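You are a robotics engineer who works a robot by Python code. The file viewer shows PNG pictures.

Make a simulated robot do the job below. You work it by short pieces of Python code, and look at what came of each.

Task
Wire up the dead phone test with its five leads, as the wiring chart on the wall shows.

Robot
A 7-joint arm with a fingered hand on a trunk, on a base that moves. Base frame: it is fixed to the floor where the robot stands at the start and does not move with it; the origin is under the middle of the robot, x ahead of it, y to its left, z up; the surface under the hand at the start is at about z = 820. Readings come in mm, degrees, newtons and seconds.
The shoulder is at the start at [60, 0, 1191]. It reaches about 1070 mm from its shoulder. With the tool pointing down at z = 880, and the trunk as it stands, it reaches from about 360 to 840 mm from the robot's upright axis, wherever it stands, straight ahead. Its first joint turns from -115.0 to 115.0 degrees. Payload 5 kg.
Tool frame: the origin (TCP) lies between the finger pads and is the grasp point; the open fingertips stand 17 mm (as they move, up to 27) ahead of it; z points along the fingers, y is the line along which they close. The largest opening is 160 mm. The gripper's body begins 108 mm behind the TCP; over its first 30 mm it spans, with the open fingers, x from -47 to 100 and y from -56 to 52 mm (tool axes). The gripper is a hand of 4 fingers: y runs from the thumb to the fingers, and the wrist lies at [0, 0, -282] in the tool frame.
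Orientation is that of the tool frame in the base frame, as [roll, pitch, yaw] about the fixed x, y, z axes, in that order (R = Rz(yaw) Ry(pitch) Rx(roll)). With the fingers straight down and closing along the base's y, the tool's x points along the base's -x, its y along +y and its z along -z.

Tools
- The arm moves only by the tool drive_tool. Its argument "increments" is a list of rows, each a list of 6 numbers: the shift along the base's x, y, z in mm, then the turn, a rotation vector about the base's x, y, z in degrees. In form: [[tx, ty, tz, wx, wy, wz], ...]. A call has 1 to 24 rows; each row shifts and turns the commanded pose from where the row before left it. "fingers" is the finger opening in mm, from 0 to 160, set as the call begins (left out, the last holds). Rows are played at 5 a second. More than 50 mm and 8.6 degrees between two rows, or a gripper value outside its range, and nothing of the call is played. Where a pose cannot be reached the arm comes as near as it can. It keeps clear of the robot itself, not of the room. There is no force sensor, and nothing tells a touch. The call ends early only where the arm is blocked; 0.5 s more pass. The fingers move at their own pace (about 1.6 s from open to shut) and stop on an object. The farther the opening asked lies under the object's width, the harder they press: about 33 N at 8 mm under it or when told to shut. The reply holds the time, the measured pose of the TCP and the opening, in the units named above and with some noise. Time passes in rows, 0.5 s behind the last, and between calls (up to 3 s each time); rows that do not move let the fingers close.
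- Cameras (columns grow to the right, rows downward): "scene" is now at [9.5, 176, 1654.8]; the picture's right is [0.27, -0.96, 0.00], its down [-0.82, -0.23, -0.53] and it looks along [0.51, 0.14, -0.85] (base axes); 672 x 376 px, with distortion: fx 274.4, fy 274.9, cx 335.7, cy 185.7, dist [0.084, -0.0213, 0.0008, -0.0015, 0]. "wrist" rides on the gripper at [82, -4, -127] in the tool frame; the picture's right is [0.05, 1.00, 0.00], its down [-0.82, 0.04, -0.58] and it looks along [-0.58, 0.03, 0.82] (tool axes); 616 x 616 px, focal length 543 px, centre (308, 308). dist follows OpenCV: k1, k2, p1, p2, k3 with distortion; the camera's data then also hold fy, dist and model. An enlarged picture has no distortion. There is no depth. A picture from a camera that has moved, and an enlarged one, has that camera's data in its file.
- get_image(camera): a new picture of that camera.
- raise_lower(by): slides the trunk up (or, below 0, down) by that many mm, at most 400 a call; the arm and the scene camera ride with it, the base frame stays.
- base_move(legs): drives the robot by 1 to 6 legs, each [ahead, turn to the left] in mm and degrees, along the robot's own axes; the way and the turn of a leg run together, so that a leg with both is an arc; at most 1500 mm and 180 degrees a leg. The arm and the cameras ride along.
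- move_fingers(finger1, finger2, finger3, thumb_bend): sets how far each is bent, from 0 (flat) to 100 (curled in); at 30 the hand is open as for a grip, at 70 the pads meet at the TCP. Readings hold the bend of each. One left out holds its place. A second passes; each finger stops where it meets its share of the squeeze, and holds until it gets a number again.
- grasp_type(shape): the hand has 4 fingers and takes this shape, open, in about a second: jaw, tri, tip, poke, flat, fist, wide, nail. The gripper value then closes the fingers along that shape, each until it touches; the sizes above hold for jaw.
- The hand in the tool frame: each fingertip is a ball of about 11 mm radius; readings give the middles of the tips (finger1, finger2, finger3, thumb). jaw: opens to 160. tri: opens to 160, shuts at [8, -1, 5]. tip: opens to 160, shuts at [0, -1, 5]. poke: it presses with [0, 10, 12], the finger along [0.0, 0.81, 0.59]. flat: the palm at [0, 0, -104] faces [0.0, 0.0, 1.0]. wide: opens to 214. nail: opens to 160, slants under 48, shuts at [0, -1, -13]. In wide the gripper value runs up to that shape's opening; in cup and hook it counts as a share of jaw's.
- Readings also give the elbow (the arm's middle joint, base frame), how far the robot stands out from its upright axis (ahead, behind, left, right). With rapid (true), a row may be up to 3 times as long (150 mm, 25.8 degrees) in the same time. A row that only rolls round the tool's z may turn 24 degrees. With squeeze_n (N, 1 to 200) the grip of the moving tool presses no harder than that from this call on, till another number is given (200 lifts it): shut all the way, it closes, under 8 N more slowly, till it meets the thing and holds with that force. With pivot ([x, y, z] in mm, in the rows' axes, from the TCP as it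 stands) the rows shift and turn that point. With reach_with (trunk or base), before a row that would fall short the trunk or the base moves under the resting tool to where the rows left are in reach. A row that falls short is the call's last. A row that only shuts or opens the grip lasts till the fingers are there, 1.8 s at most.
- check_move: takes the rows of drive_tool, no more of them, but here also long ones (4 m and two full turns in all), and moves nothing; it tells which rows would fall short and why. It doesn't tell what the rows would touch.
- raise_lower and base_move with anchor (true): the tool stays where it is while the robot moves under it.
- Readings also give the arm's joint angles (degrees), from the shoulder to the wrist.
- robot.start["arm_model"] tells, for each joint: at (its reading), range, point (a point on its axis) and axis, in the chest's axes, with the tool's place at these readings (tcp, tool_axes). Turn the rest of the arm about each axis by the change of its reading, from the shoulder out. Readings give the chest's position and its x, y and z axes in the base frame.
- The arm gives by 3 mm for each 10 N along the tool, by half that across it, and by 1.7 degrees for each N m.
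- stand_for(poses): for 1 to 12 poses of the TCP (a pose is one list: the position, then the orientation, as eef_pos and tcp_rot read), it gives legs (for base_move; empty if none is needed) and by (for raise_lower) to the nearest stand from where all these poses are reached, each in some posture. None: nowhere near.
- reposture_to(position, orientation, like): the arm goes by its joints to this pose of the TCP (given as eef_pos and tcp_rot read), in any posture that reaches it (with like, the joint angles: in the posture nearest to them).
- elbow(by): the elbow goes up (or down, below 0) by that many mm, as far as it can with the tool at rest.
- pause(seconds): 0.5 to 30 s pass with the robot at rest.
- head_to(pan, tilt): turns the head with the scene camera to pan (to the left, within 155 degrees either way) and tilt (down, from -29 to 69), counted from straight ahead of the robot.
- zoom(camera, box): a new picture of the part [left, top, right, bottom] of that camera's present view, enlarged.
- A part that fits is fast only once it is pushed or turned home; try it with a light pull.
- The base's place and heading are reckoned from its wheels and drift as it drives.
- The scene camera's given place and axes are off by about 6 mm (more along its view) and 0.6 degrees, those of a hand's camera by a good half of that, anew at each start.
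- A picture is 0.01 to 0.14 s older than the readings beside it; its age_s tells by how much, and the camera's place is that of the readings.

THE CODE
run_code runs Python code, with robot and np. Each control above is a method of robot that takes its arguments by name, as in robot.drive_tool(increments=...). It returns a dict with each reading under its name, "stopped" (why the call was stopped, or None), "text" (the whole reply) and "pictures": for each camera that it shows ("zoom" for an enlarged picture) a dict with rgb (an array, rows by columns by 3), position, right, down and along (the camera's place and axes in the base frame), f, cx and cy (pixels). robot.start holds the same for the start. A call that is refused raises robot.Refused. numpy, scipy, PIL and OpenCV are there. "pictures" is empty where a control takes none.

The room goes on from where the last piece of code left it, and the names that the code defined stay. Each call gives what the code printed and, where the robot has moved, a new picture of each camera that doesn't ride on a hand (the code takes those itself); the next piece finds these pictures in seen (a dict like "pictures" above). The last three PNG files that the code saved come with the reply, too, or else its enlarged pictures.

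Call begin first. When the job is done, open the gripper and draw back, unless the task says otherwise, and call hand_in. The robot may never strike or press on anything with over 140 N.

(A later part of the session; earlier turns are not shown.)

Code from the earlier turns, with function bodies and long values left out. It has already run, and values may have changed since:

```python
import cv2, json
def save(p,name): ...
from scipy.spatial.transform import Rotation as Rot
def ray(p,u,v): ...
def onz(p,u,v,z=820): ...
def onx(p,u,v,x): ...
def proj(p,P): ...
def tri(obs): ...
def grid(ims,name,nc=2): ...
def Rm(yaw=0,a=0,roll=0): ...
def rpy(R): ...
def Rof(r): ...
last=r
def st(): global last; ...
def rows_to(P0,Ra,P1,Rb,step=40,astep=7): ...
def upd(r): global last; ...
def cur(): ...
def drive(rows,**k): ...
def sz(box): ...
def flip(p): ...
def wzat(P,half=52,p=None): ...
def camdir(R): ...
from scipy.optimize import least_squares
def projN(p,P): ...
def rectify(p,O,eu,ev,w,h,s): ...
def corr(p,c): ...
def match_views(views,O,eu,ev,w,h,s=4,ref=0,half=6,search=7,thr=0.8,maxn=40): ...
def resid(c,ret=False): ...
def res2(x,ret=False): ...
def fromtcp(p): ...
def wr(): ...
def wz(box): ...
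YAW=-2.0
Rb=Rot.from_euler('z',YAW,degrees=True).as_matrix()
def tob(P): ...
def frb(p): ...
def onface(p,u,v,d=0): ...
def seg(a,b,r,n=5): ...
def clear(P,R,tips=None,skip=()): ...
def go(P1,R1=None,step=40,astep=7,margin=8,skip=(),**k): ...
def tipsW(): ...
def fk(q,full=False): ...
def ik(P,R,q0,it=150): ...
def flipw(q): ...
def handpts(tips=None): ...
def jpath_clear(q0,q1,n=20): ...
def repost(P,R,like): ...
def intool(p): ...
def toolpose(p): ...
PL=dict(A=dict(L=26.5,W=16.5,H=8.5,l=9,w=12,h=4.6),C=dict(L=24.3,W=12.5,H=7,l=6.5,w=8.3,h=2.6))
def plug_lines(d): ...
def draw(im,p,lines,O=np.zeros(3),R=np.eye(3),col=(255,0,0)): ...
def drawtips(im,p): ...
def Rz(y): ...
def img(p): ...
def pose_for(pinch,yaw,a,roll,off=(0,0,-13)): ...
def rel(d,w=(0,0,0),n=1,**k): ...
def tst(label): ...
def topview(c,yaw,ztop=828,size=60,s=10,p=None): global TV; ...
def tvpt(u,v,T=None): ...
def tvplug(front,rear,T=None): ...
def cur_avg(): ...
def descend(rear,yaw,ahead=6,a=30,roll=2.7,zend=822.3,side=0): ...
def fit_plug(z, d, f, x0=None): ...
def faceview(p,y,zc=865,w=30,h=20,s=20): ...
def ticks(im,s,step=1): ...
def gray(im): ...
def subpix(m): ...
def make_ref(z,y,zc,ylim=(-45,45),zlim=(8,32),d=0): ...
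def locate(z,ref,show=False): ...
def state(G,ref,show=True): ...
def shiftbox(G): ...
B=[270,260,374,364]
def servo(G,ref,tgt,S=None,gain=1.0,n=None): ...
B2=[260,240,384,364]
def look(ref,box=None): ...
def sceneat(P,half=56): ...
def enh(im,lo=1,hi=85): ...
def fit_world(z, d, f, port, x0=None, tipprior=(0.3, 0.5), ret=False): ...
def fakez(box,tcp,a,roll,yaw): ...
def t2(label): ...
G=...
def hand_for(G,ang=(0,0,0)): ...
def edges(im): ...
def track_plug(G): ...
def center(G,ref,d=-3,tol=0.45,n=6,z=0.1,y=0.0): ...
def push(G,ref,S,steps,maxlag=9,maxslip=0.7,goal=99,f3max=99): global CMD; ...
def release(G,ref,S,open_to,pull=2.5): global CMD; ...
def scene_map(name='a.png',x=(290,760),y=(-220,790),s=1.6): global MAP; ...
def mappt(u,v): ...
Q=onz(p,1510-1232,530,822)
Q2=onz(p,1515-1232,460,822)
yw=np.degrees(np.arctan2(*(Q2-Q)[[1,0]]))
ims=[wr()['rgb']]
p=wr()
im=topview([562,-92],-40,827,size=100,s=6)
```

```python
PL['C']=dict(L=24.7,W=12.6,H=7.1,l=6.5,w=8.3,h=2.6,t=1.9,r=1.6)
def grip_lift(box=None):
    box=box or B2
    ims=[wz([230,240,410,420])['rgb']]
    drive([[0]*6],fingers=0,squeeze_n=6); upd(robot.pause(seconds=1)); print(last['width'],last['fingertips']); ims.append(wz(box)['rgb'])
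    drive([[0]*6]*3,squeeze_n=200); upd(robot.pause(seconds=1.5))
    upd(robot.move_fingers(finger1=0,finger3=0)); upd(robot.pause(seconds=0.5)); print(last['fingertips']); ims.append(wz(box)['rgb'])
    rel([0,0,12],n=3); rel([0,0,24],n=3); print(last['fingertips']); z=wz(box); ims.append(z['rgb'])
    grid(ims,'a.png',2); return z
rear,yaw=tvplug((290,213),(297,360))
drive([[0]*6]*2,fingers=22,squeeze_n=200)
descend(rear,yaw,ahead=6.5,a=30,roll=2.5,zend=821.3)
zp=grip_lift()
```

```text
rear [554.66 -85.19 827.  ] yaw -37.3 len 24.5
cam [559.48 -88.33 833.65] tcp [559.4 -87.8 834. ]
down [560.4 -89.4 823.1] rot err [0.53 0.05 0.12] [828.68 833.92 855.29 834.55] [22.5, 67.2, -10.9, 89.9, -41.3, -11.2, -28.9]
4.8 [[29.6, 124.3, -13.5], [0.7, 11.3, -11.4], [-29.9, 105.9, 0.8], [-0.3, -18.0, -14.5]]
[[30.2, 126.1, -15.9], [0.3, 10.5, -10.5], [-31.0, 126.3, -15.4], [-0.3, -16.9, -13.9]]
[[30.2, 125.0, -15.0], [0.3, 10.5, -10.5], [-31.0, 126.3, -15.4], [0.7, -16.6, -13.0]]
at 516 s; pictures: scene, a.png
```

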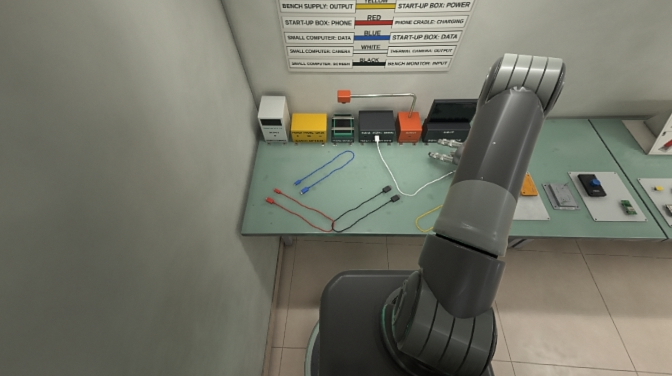

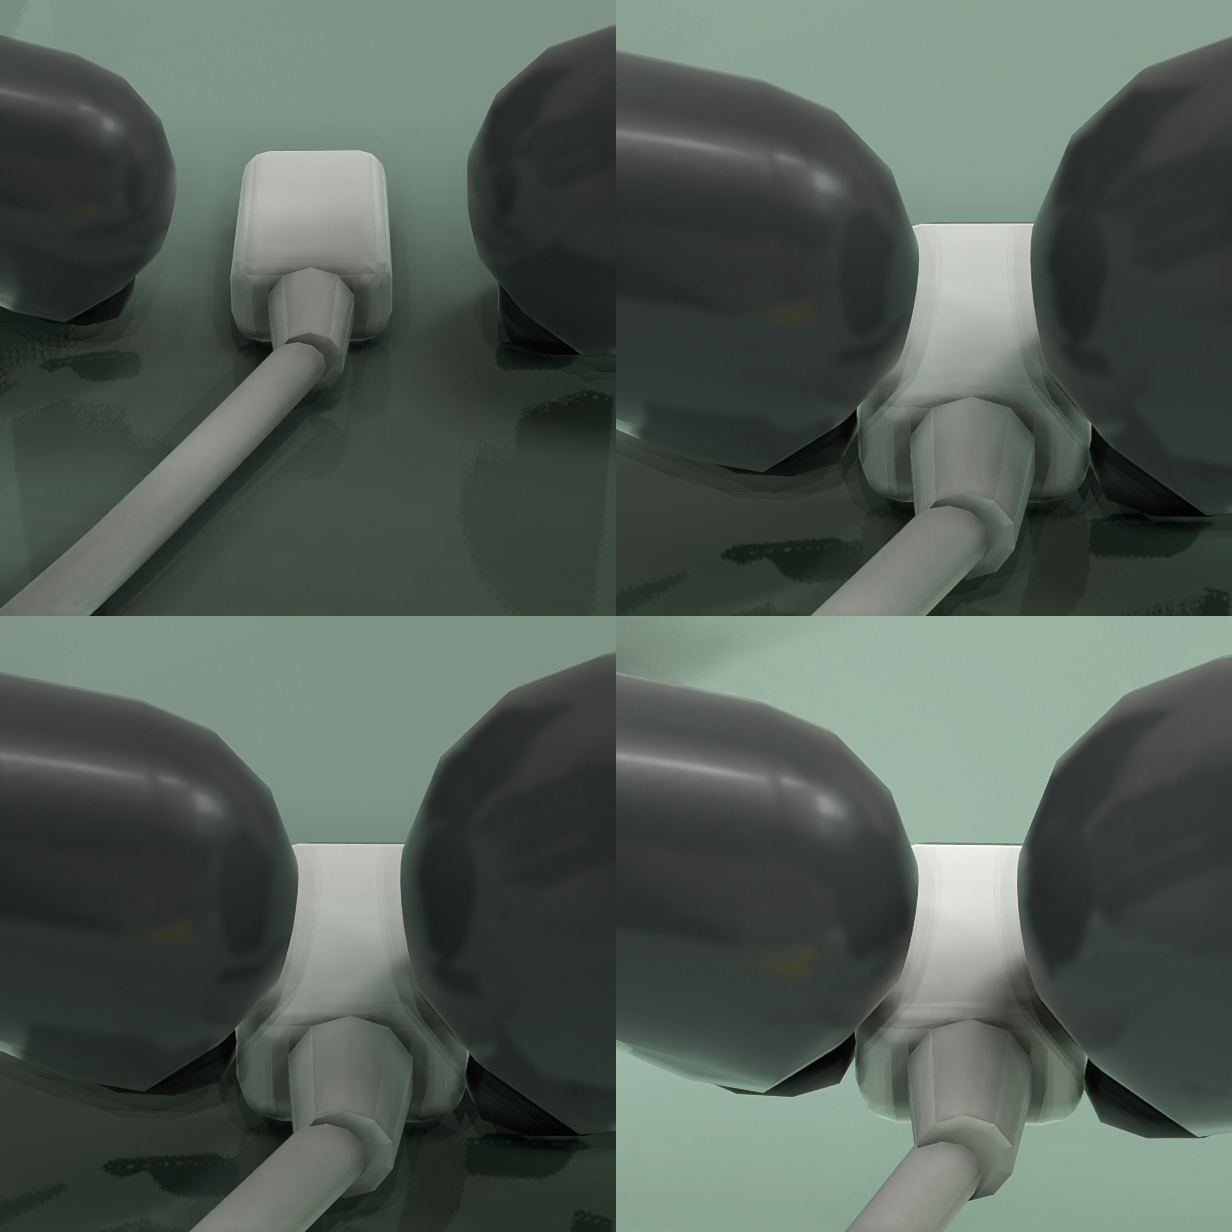

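```python
B3=[282,278,378,374]
zp=wz(B3); im=cv2.resize(img(zp),None,fx=2,fy=2,interpolation=cv2.INTER_CUBIC)
def clahe(im):
    g=cv2.createCLAHE(3.0,(4,4)).apply(cv2.cvtColor(im,cv2.COLOR_RGB2GRAY)); return np.repeat(g[...,None],3,2)
def show2(z,name='a.png'):
    im=clahe(cv2.resize(img(z),None,fx=2,fy=2,interpolation=cv2.INTER_CUBIC)); grid([ticks(im,20)],name,1)
show2(zp)
```

```text
at 516 s; pictures: a.png
```

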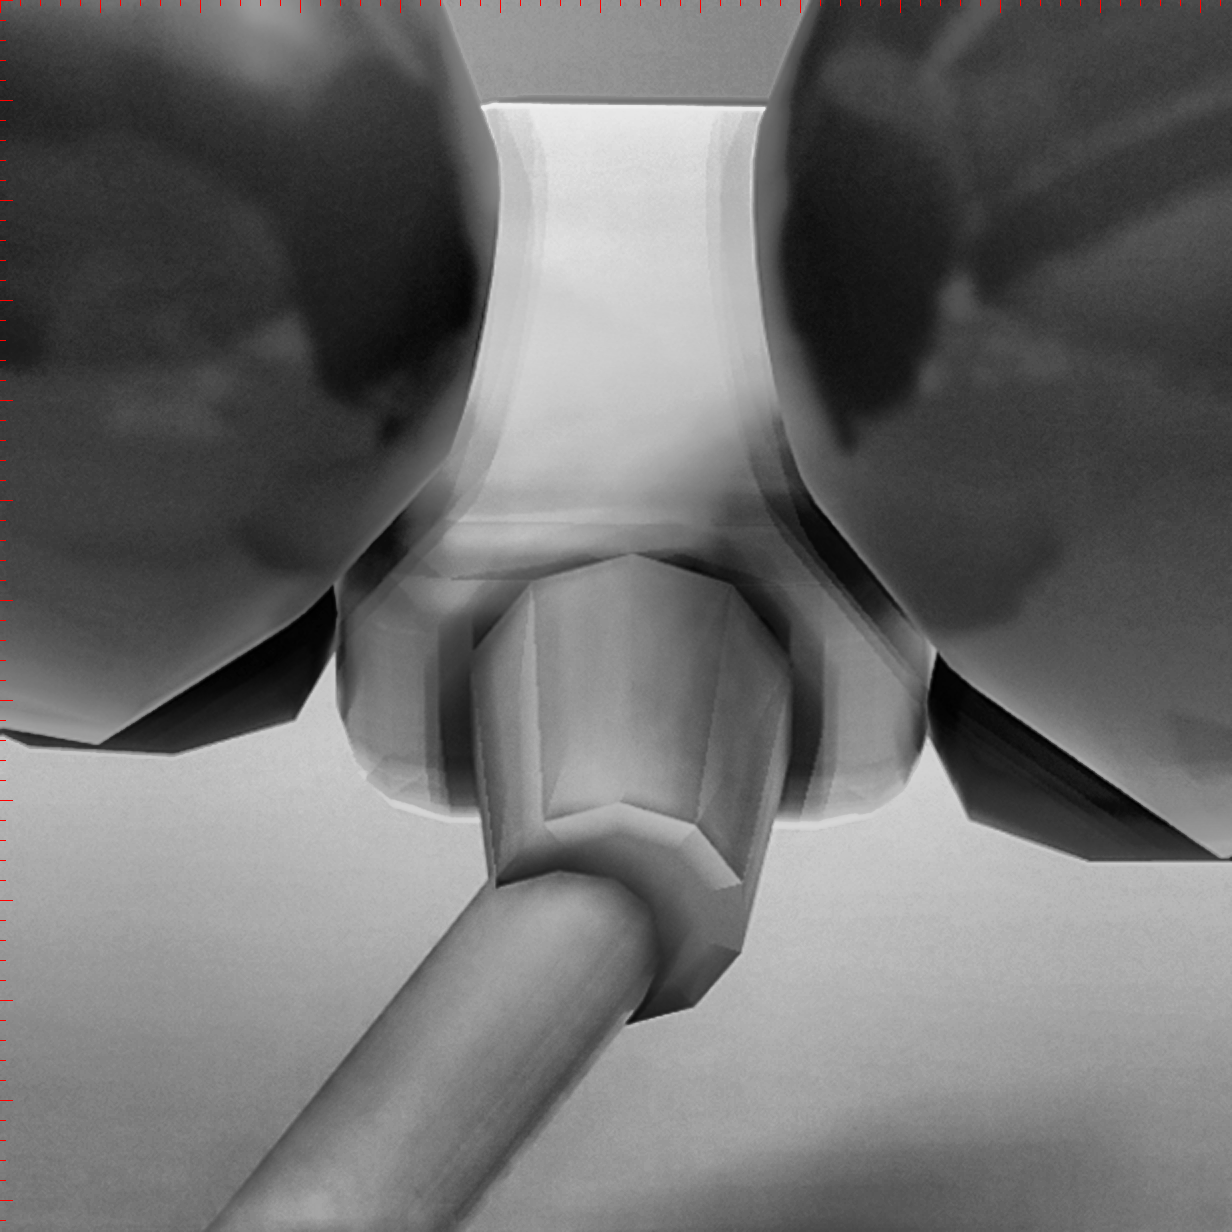

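```python
def fit_plug(z,d,f,x0=None,k=1.0):
    q=intool(z); L,W,H,r=d['L'],d['W'],d['H'],d['r']
    E=dict(front=([-r,0,H/2-r],[0,1,0]),bottom=([-L+r,0,-H/2+r],[0,1,0]),left=([-L+r,W/2-r,0],[0,0,1]),right=([-L+r,-W/2+r,0],[0,0,1]))
    Pt=dict(tl=[d['l']-d['t'],d['w']/2,d['h']/2],tr=[d['l']-d['t'],-d['w']/2,d['h']/2])
    Lat=dict(root=[-L,0,3.2],end=[-L-9,0,2.5],fl=[-r*0.6,W/2-r,H/2],fr=[-r*0.6,-W/2+r,H/2],tmid=[d['l']-d['t'],0,d['h']/2])
    Rn=Rm(0,30,0).T
    def pose(x): return x[:3],Rn@Rot.from_euler('xyz',x[3:],degrees=True).as_matrix()
    def res(x):
        O,R=pose(x); out=[]
        for key,pts in f.items():
            pts=np.array(pts,float)/k
            if key in Pt: out+=list((projN(q,O+R@Pt[key])-pts)*160/q['f'])
            elif key in Lat: out.append((projN(q,O+R@Lat[key])-pts)[0]*160/q['f']*(0.3 if key in('fl','fr') else 1))
            elif key=='ttop':
                for uv in pts:
                    o,dd=ray(q,*uv); n=np.cross(dd,R[:,1]); n/=np.linalg.norm(n); out.append(0.5*n@(O+R@Pt['tl']-o))
            else:
                a,e=E[key]; a=O+R@a; e=R@e; cen=O+R@[-L/2,0,0]
                for uv in pts:
                    o,dd=ray(q,*uv); n=np.cross(dd,e); n/=np.linalg.norm(n); n*=np.sign(n@(a-cen)); out.append(n@(o-a)-r)
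        return np.r_[np.array(out)/0.04,x[3:]/20]
    s=least_squares(res,np.r_[Rn@[20,0,0],0,0,0] if x0 is None else x0); O,R=pose(s.x)
    print('tip (fwd,left,up)',Rn.T@(O+R@[d['l'],0,0]),'rear',Rn.T@(O+R@[-L,0,0]),'roll,pitch(down+),yaw',s.x[3:],'res',(s.fun[:-3]*0.04).round(2))
    return dict(O=O,R=R,d=d,z=z,x=s.x,tip=O+R@[d['l'],0,0])
print('A was: rear',Rm(0,30,0)@(G['O']+G['R']@[-27.3,0,0]))
G=fit_plug(zp,PL['C'],dict(ttop=[(520,96),(750,99)],front=[(510,102),(760,106)],fl=(496,102),left=[(336,660)],right=[(930,690)],bottom=[(450,819),(810,828)],root=(631,553),end=(621,802)),k=2); G['box']=B3
go([570,-40,875],Rm(-20,30,2),step=20,astep=5)
R=hand_for(G,(0,-2,2.5)); print(Rot.from_matrix(Rb.T@R@Rm(0,0,0).T).as_euler('yxz',degrees=True))
go(frb([-55,-138,855])-R@G['tip'],R,step=20,astep=5); print(last['joint angles'])
def port_ref(y,zc=865.3):
    p=wr(); zport=wzat(frb([0,y,zc]),48,p); zref=wz([160,80,480,400]); im=ticks(faceview(zport,y,zc),20)
    g=gray(faceview(zport,y,zc)); grid([im,zref['rgb']],'a.png'); return zport,zref
zport,zref=port_ref(-138)
```

```text
A was: rear [-7.31 -2.71 -0.92]
tip (fwd,left,up) [22.91 -4.38  0.36] rear [-8.27 -3.46 -0.07] roll,pitch(down+),yaw [-1.99 -0.8  -1.7 ] res [ 0.05  0.02  0.01  0.04 -0.17  0.04 -0.04  0.02 -0.01  0.06 -0.09]
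[-31.26   1.95   4.27]
[18.3, 62.4, -0.3, 93.9, -64.9, -16.0, -35.2]
at 519 s; pictures: scene, a.png
```

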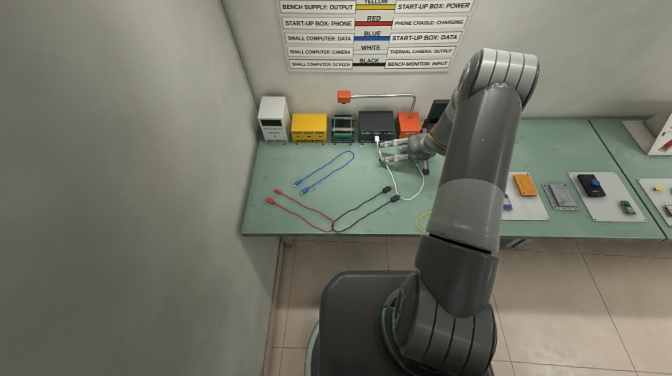

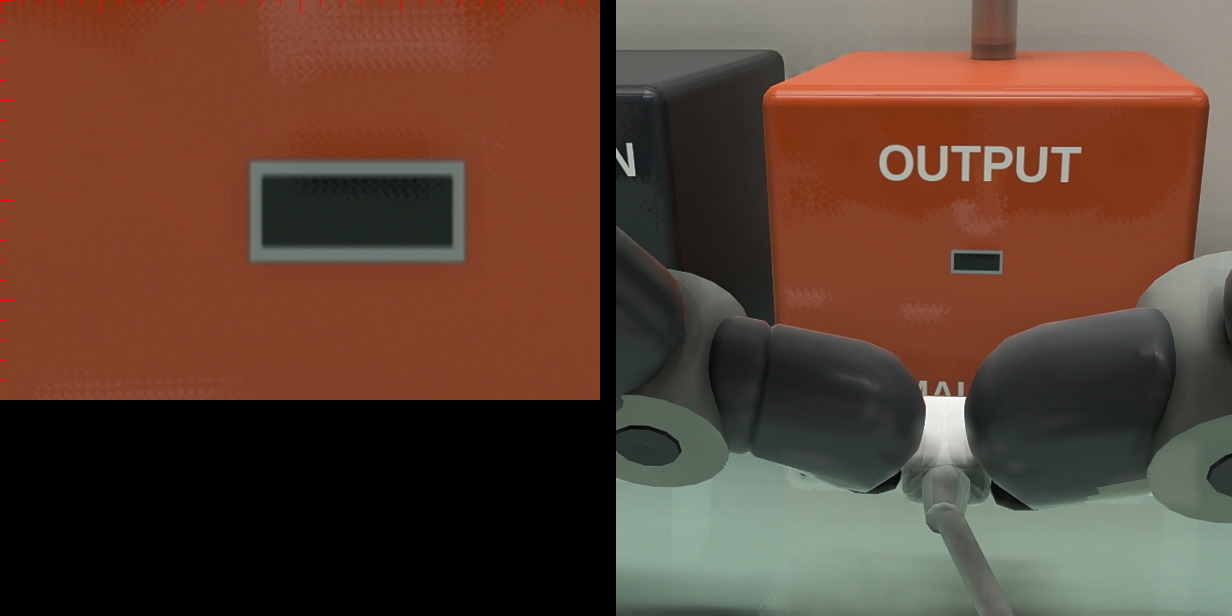

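```python
PL['C']=dict(L=25.4,W=12.95,H=7.3,l=6.5,w=8.3,h=2.5,t=1.9,r=1.65)
G=fit_plug(zp,PL['C'],dict(ttop=[(520,96),(750,99)],front=[(510,102),(760,106)],left=[(336,660)],right=[(930,690)],bottom=[(450,819),(810,828)],root=(631,553),end=(621,802)),k=2); G['box']=B3
REF=make_ref(zref,-140.9,864.75,ylim=(-35,35),zlim=(8,28)); print(len(REF['pts']))
def track_plug(G):
    z=wz(G.get('box',B)); q=intool(z); out=[]
    g0=cv2.copyMakeBorder(edges(G['z']['rgb']),200,200,200,200,cv2.BORDER_REPLICATE); g1=cv2.copyMakeBorder(edges(z['rgb']),200,200,200,200,cv2.BORDER_REPLICATE)
    for pt,hw,hh in (([-1,0,G['d']['H']/2],G['d']['w']*0.5,1.2),([-G['d']['L']-3,0,1],4.5,3.5)):
        u,v=projN(q,G['O']+G['R']@np.array(pt)).astype(int)+200; k=z['f']/150; a=int(hw*k); b=int(hh*k); sp=40
        mx,x,y=subpix(cv2.matchTemplate(g1[v-b-sp:v+b+sp+1,u-a-sp:u+a+sp+1],g0[v-b:v+b+1,u-a:u+a+1],cv2.TM_CCOEFF_NORMED)); out+=[(x-sp)/k,(y-sp)/k,mx]
    return np.array(out),z
R=hand_for(G,(0,-2,2.0))
go(frb(REF['port']+[-14,0,0])-R@G['tip'],R,step=15,astep=4,margin=3)
S1=state(G,REF); S1=center(G,REF,d=-3.5,z=0.0)
grid([S1['im'],S1['z']['rgb']],'a.png')
```

```text
tip (fwd,left,up) [27.3 -4.1 -1.5] rear [-4.59 -3.5  -2.01] roll,pitch(down+),yaw [-2.09 -0.92 -1.08] res [-0.   -0.01 -0.   -0.   -0.    0.01 -0.01  0.01  0.02 -0.01]
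12
locate 12 [ 1.79  0.63 -0.16 -0.02  0.03 -0.01] 0.004518419713158657
  tip [-13.13  -1.03   0.21] ang [ 0.07 -2.38  1.99] f3 front -19.2 slip [0.04 0.01 0.85 0.04 0.06 0.7 ]
centred 2 [-2.84  0.42  0.07] [ 0.12 -2.33  1.93] f3 -8.7 slip [ 0.04 -0.06  0.56  0.05  0.08  0.78]
at 521 s; pictures: scene, a.png
```

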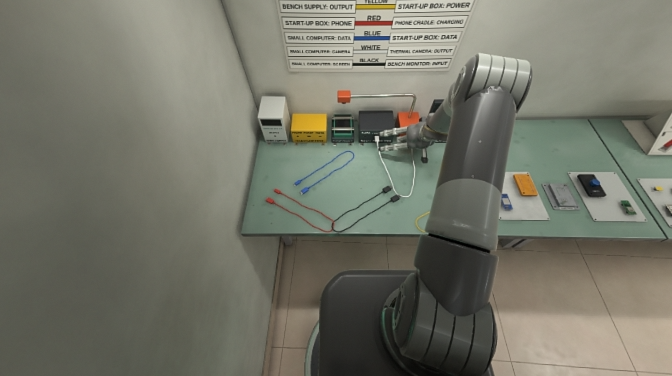

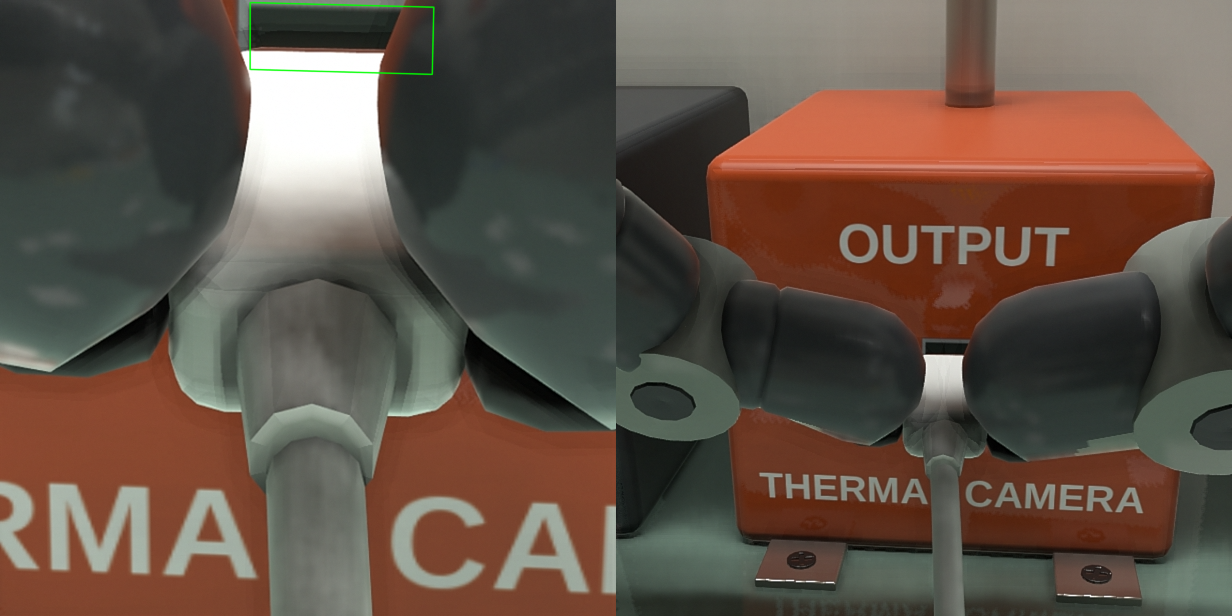

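```python
rel(Rb@[0,-0.3,0]); CMD=S1['tip'][0]
S1,ims=push(G,REF,S1,[2,2,2,2,2,2,2,2,2],maxlag=7.5,goal=7.5)
grid(ims[-6:],'a.png',3)
```

```text
tip [-0.84 -0.64  0.46] ang [ 0.11 -2.44  1.97] lag 0.0 f3 -6.9 slip [ 0.48 -1.52  0.49  0.05  0.08  0.77]
tip [ 0.83 -0.65  0.18] ang [ 0.16 -2.43  2.03] lag 0.3 f3 -5.3 slip [0.22 1.5  0.41 0.05 0.08 0.76]
tip [ 2.35 -0.68 -0.14] ang [ 0.07 -2.39  1.93] lag 0.8 f3 -3.6 slip [ 0.39 -1.04  0.45  0.18  0.35  0.69]
tip [ 3.41 -0.81 -0.11] ang [ 0.1  -2.4   1.84] lag 1.8 f3 -2.3 slip [-0.05 -0.72  0.4   0.18  0.34  0.68]
tip [ 4.13 -0.9  -0.18] ang [ 0.07 -2.48  2.09] lag 3.0 f3 -2.2 slip [ 0.02 -0.58  0.4   0.16  0.33  0.68]
tip [ 4.67 -0.86 -0.28] ang [ 0.1  -2.39  1.98] lag 4.5 f3 -1.4 slip [ 0.56 -1.72  0.    0.15  0.32  0.68]
tip [ 6.27 -0.35 -0.  ] ang [ 0.15 -2.24  2.04] lag 4.9 f3 0.2 slip [0.21 0.3  0.53 0.16 0.3  0.66]
tip [ 8.6  -0.23 -0.09] ang [ 0.07 -2.34  2.22] lag 4.6 f3 2.1 slip [-0.13 -0.57  0.51  0.17  0.33  0.66]
at 525 s; pictures: scene, a.png
```

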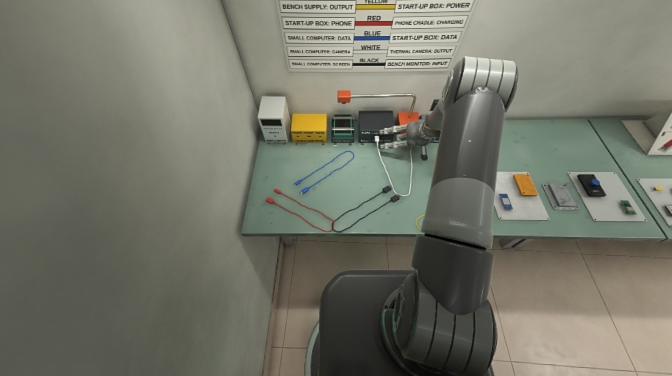

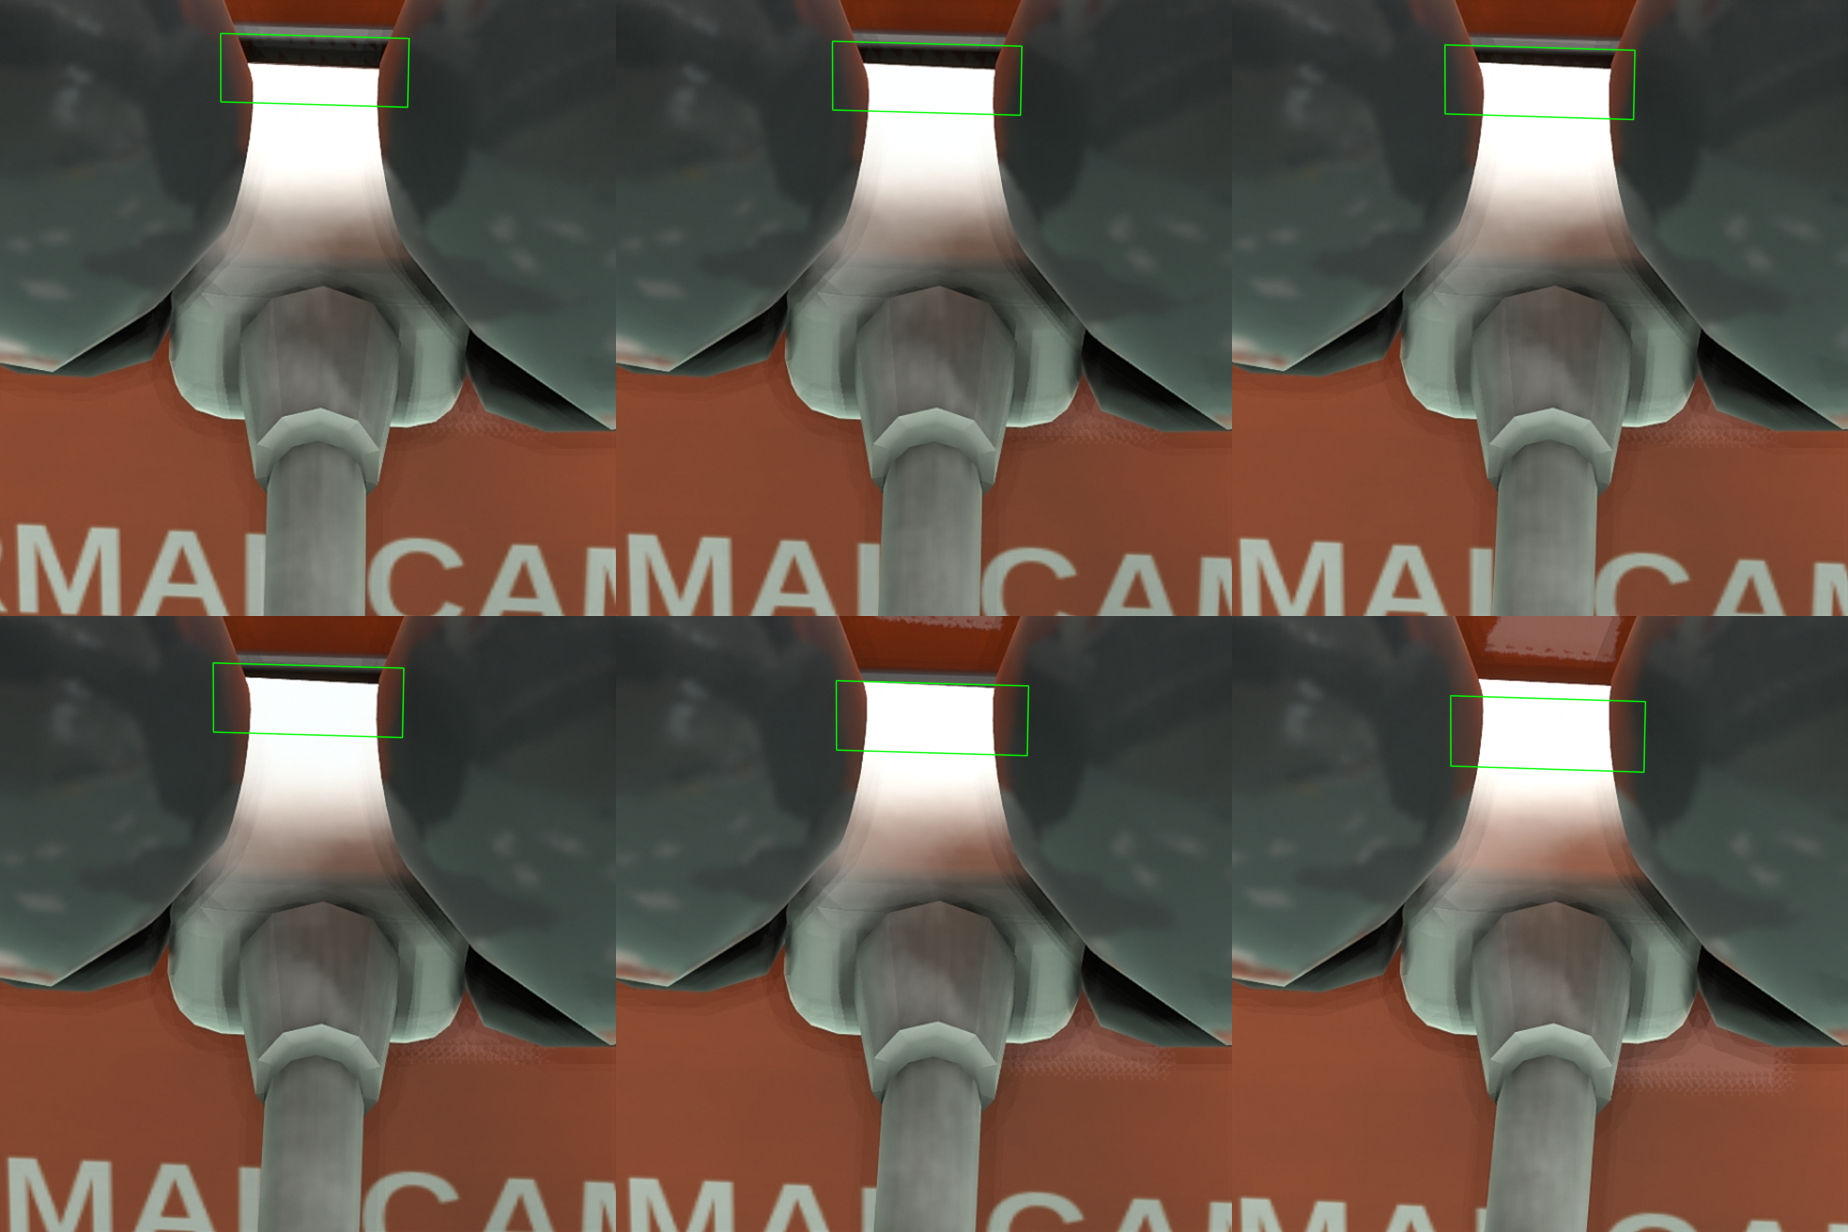

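```python
S1,ims=push(G,REF,S1,[1.5,1.5],maxlag=7.5,maxslip=1.0); print(S1['f3'],last['fingertips'][2])
z1,p=release(G,REF,S1,21,pull=2.0)
def inspect(y,name='a.png',extra=[]):
    go(frb([-55,y-3,935]),Rm(YAW,0,0)); drive([[0]*6]*2,fingers=40); p2=wr(); z2=wzat(frb([-10,y,866]),52,p2)
    grid(extra+[p2['rgb'],z2['rgb']],name); return z2
z2=inspect(-140,extra=[z1['rgb'],p['rgb']])
```

```text
tip [ 9.29 -0.23 -0.07] ang [ 0.09 -2.39  2.32] lag 5.4 f3 0.8 slip [-0.01 -0.22  0.44  0.14  0.32  0.66]
tip [ 9.33 -0.23 -0.09] ang [ 0.13 -2.37  2.33] lag 6.8 f3 1.4 slip [-0.05 -0.21  0.45  0.11  0.3   0.66]
[ -8.58 -12.41 899.2 ] [-29.8, 126.7, -15.5]
pulled: tip [9.09 0.04 0.19] slip [-0.24 -0.06  0.41  0.27  0.46  0.68]
rest: tip [ 9.09 -0.04  0.25]
nail 21.3 [[30.2, 125.0, -15.0], [-0.7, 20.9, -11.4], [-30.3, 124.8, -14.9], [-0.1, -23.0, -14.3]]
at 536 s; pictures: scene, a.png
```

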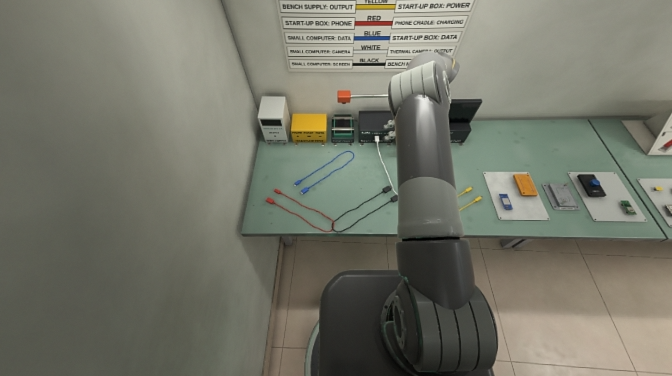

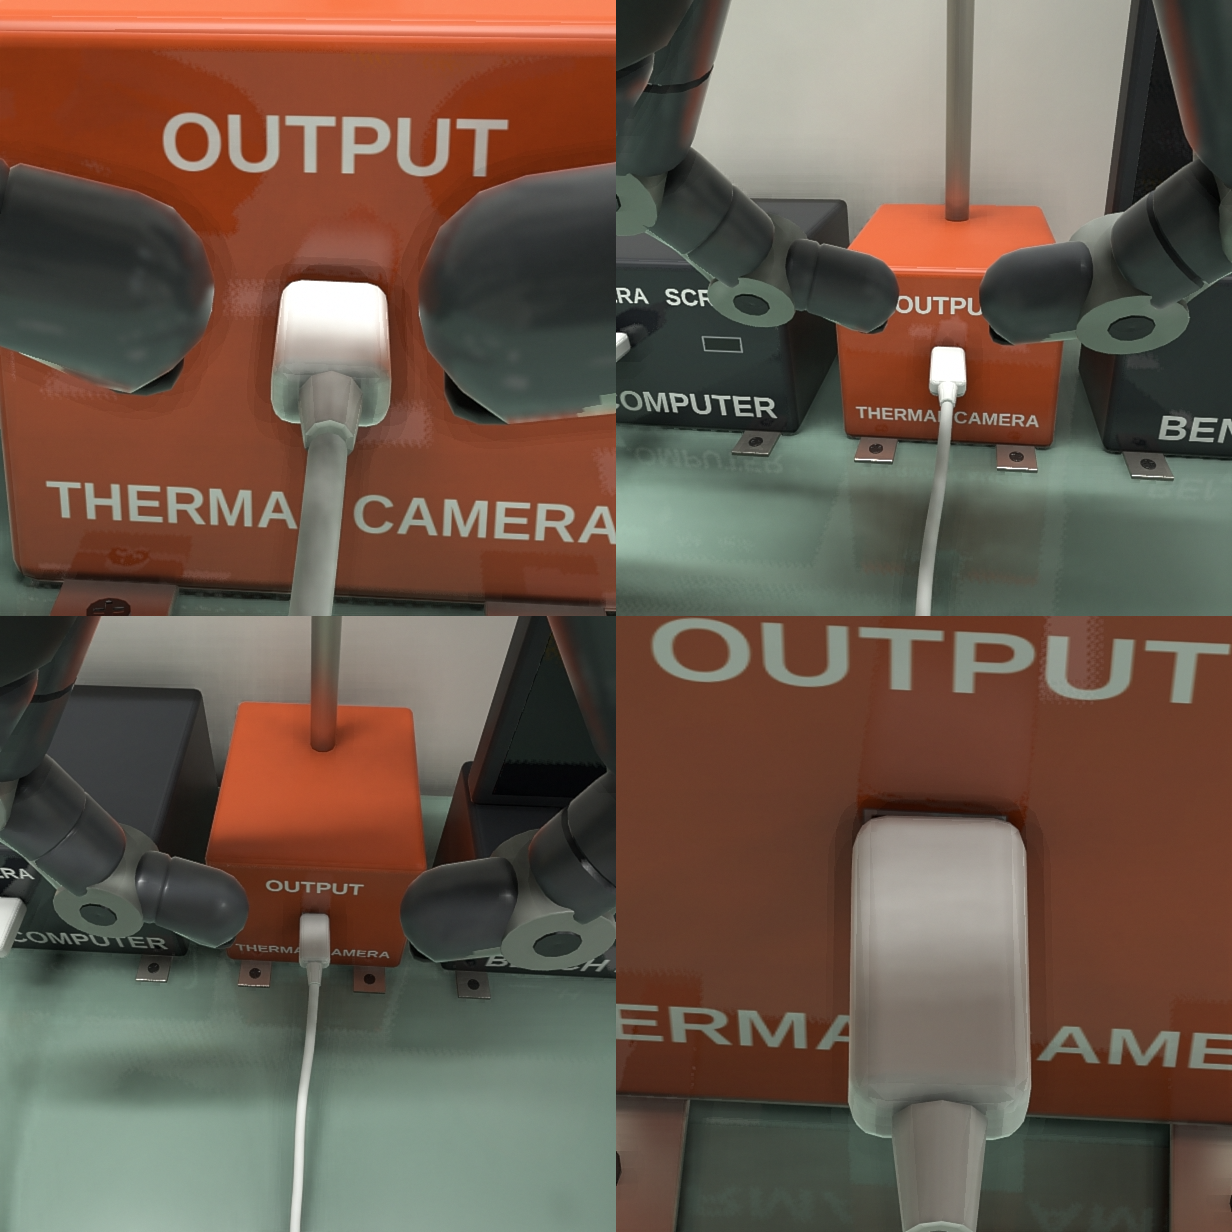

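```python
q=intool(dict(f=542.6,cx=308,cy=308)); Rn=Rm(0,30,0)
def ontx(u,v,x):
    o,d=ray(q,u,v); return o+d*(x-o[0])/d[0]
for n,(u,v,ue,x) in dict(thumb=(499,326,554,13),finger=(166,308,122,10)).items():
    c=ontx(u,v,x); r_=np.linalg.norm(ontx(ue,v,x)-c); 
    th=np.linspace(0,2*np.pi,73); rim=np.array([[xx,c[1]+r_*np.cos(t),c[2]+r_*np.sin(t)] for xx in np.linspace(-x,x,9) for t in th])
    # relative to the held A plug (rear centre at fwd -7.3, left -2.7, up -0.9; hand rolled 2.4 deg)
    Wp=(rim-Rn.T@[-7.3,-2.7,-0.9])@Rm(1.3,30,2.4).T
    print(n,c,round(r_,1),'lowest',Wp[Wp[:,2].argmin()])
    m=(np.abs(np.abs(Wp[:,1])-48)<8.5)&(Wp[:,0]>0); print('  over neighbour body: min height',Wp[m,2].min())
    m=(np.abs(np.abs(Wp[:,1])-48)<3.5)&(Wp[:,0]<0); print('  over relief',Wp[m][Wp[m,2].argmin()])
go([560,60,1000]); go([430,-130,1080],Rm(-30,0)); scene_map()
```

```text
thumb [ 13.   -42.99 -19.5 ] 12.6 lowest [ -6.48 -41.52  -1.33]
  over neighbour body: min height 3.537955091477628
  over relief [ -6.77 -44.77  -0.85]
finger [ 10.    38.23 -16.52] 11.4 lowest [-4.85 39.79  2.05]
  over neighbour body: min height 5.7966029833493
  over relief [-5.28 44.64  2.81]
at 539 s; pictures: scene, a.png
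```

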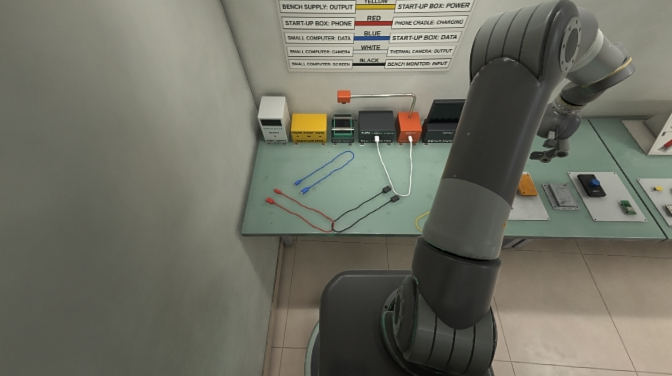

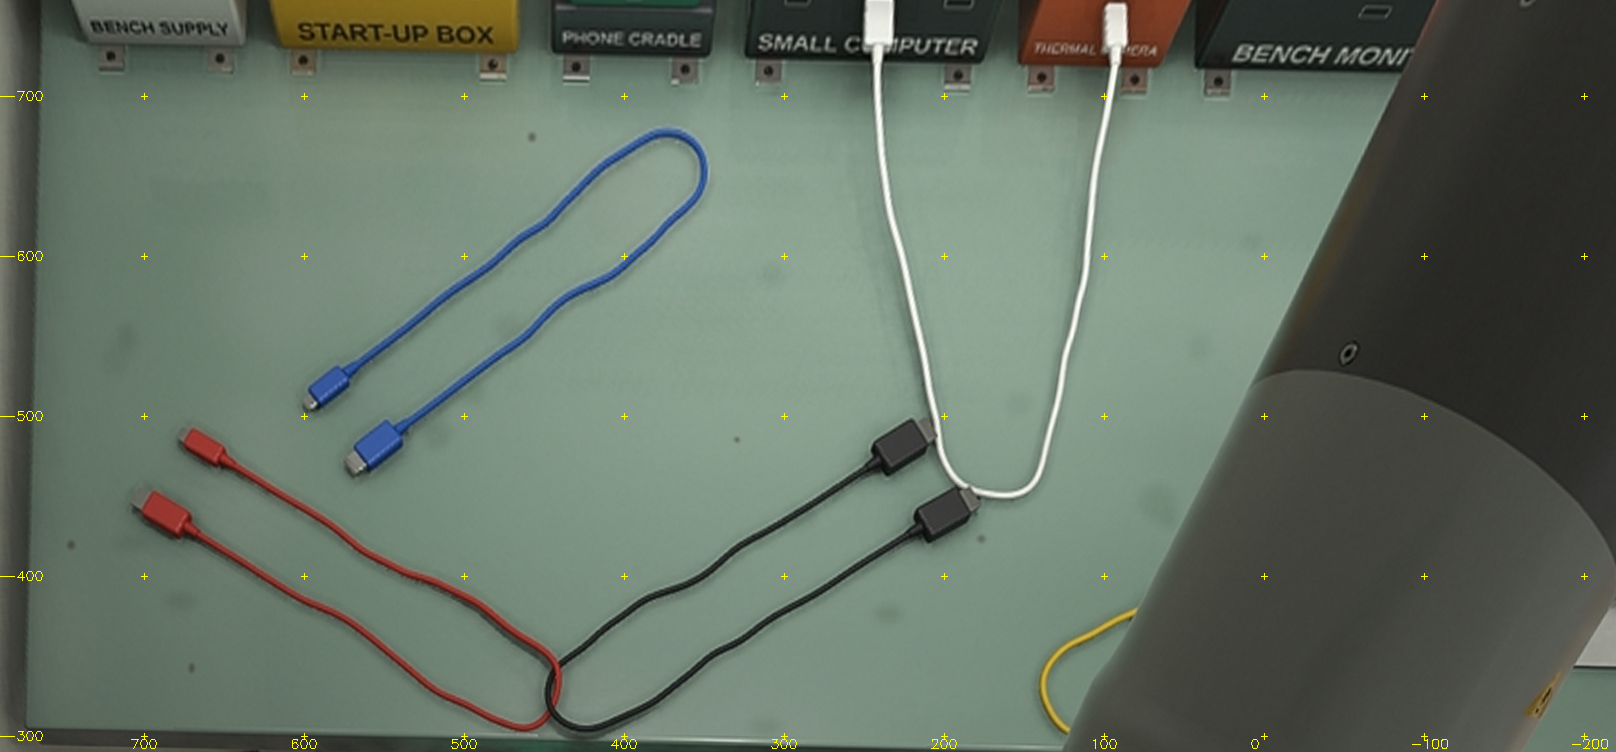

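```python
drive([[0]*6]*2,fingers=32)
go([480,150,960],Rm(-58,0)); go([492,200,880],Rm(-58,0)); print(last['joint angles'])
im=topview([476,228],-58,831,size=60,s=10); T1=dict(TV); p=wr(); im2=topview([434,202],-58,831,size=60,s=10); T2=dict(TV)
go([520,250,870],Rm(-148,0) if False else Rm(-58,0))
grid([im,im2,p['rgb']],'a.png',3)
```

```text
[-20.6, 60.5, -36.2, 101.7, -112.6, -44.2, 110.0]
at 544 s; pictures: scene, a.png
```

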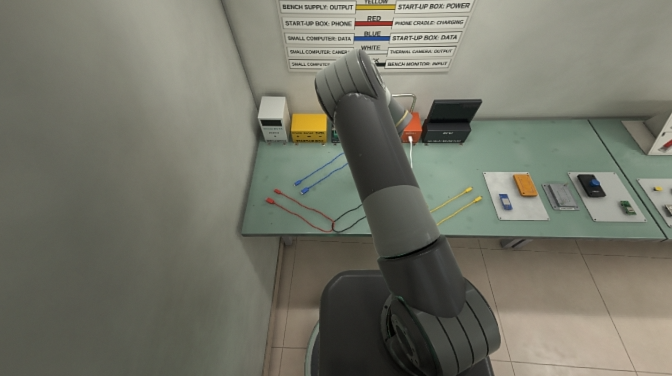

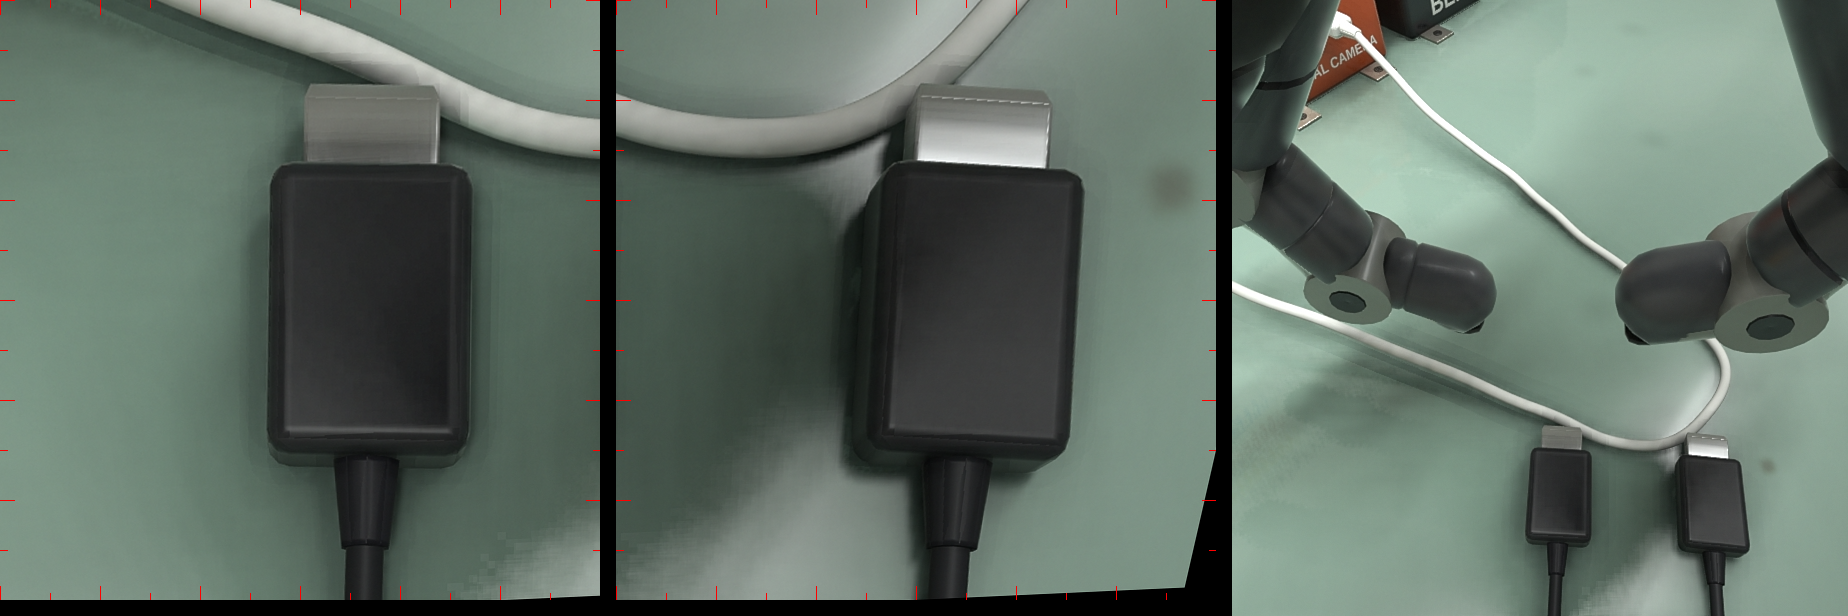

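```python
_go=go
def go(P1,R1=None,**k):
    P0,Ra=cur(); R1=Ra if R1 is None else R1
    if np.linalg.norm(np.array(P1)-P0)>25 or Rot.from_matrix(R1@Ra.T).magnitude()>0.1:
        rows=rows_to(P0,Ra,P1,R1,40,7)
        if len(rows)<=24:
            t=robot.check_move(increments=rows)['text']
            if 'fall short' in t: raise Exception(t[:400])
    return _go(P1,R1,**k)
rear,yaw=tvplug((371,164),(367,450),T1)
descend(rear,yaw,ahead=7,a=30,roll=2.7,zend=821.8)
grid([wz([130,180,570,440])['rgb']],'a.png',1)
```

```text
rear [462.37 237.17 831.  ] yaw -58.8 len 28.6
cam [466.49 230.07 834.44] tcp [465.3 232.  833.5]
down [464.1 231.8 826.6] rot err [-0.7   0.18 -0.25] [828.83 837.46 858.92 839.08] [-27.8, 61.8, -18.9, 115.5, -113.3, 14.8, 93.8]
at 548 s; pictures: scene, a.png
```

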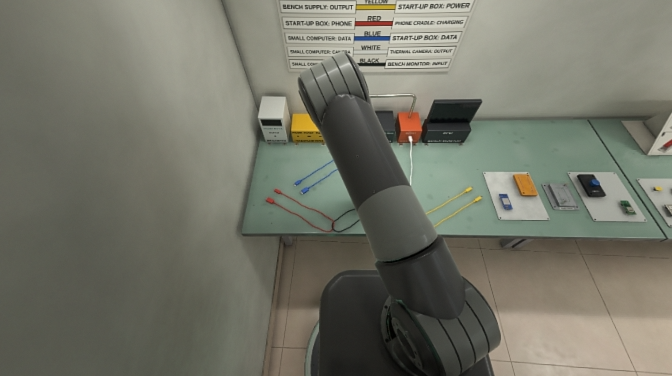

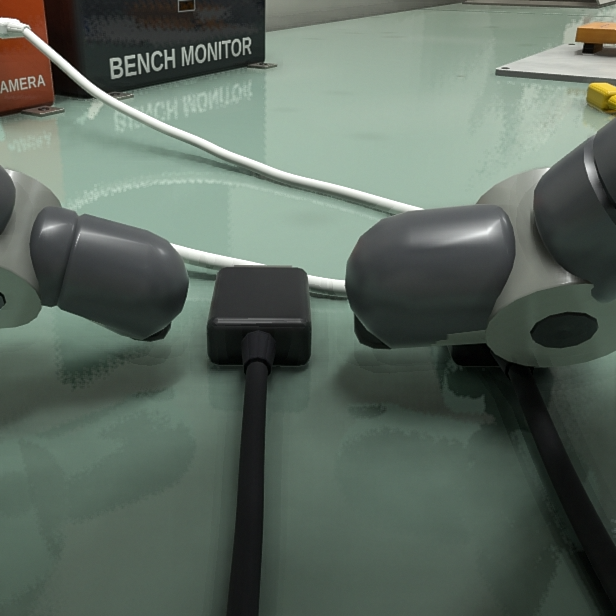

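```python
def shape(s,w):
    c=clear(*cur(),tips=[[30,123,-13],[0,90,7],[-30,123,-13],[0,-93,4]])
    if c[0]<5: raise Exception(f'no room {c}')
    upd(robot.grasp_type(shape=s)); drive([[0]*6]*5,fingers=w,squeeze_n=200)
def slide(c,yaw,w,dist,turn=0,z=840.5):
    # c: plug centre; the hand, upright in tip shape, pushes the plug sideways (dist>0: to the left)
    go([c[0],c[1],875],Rm(yaw,0)); go([c[0],c[1],z],skip=('table',),step=10); i1=wz([170,200,490,470])['rgb']
    rel(Rz(yaw+turn/2)@[0,dist,0],[0,0,turn],n=int(abs(dist)/5)+1); i2=wz([170,200,490,470])['rgb']
    rel(Rz(yaw+turn)@[0,-np.sign(dist)*3,0]); rel([0,0,45],n=3); return [i1,i2]
rel([0,0,55],n=4); go(cur()[0],Rm(-58.8,0)); print(last['joint angles']); shape('tip',28)
c=rear+Rz(yaw)@[10,0,0]
ims=slide(c,yaw,28,110,turn=24)
shape('nail',32); P,R=cur(); go(P+Rz(yaw+24)@[25,0,0]); p=wr(); im=topview(P,yaw+24,831,size=80,s=7); grid(ims+[p['rgb'],im],'a.png',2); print(last['joint angles'])
```

```text
[-26.1, 59.3, -37.4, 107.8, -107.5, -41.9, 107.0]
[-26.8, 65.4, -37.0, 87.3, -115.6, -52.8, 106.5]
at 568 s; pictures: scene, a.png
```

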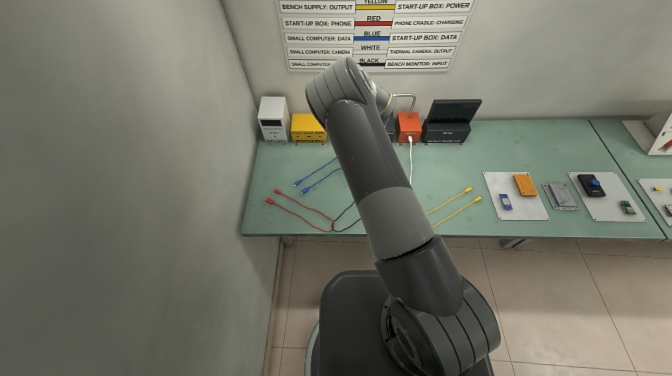

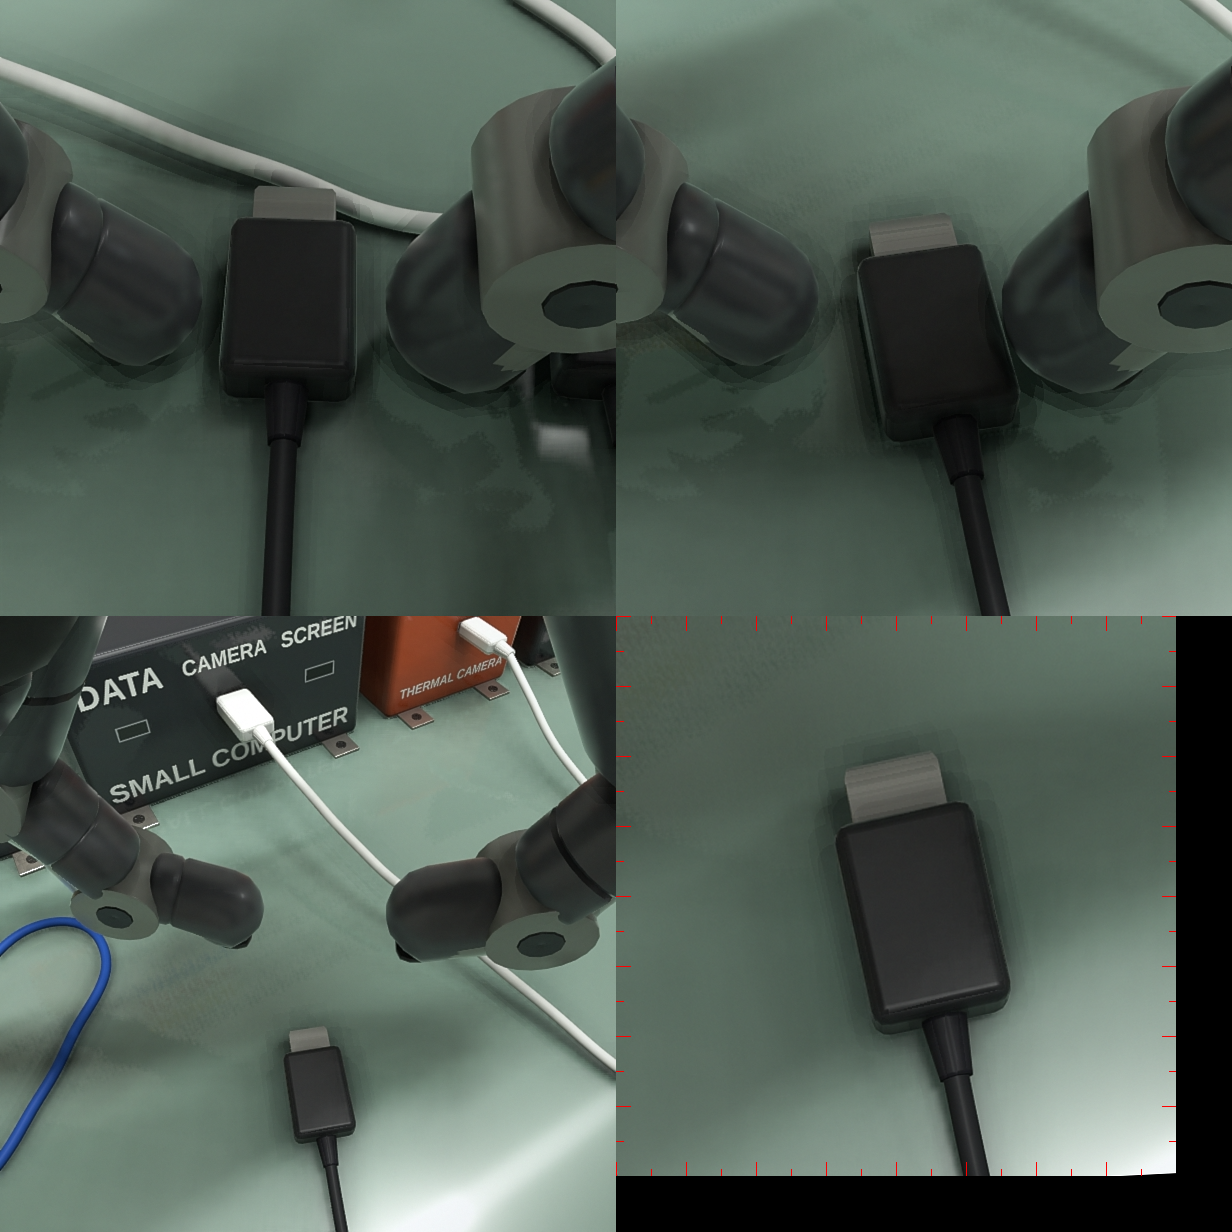

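```python
BLK1=tvplug((288,199),(327,389))
go([520,400,960],Rm(-10,0)); print(last['joint angles'])
go([480,600,940],Rm(40,0)); print(last['joint angles'],last['elbow'])
drive([[0]*6]*2,fingers=24)
go([488,680,885],Rm(57,0)); print(last['joint angles'],last['elbow'])
p=wr(); im=topview([476,663],57,827.2,size=60,s=10); T1=dict(TV); grid([im,p['rgb']],'a.png')
```

```text
rear [529.98 306.67 831.  ] yaw -23.2 len 27.7
[-41.0, 53.3, -38.0, 97.9, -121.7, -52.3, 94.1]
[-52.8, 56.6, -29.2, 88.6, -131.0, -52.0, 71.3] [188.2, 541.1, 1479.5]
[-53.2, 66.8, -24.8, 73.9, -133.5, -53.5, 65.0] [201.1, 564.6, 1414.8]
at 573 s; pictures: scene, a.png
```

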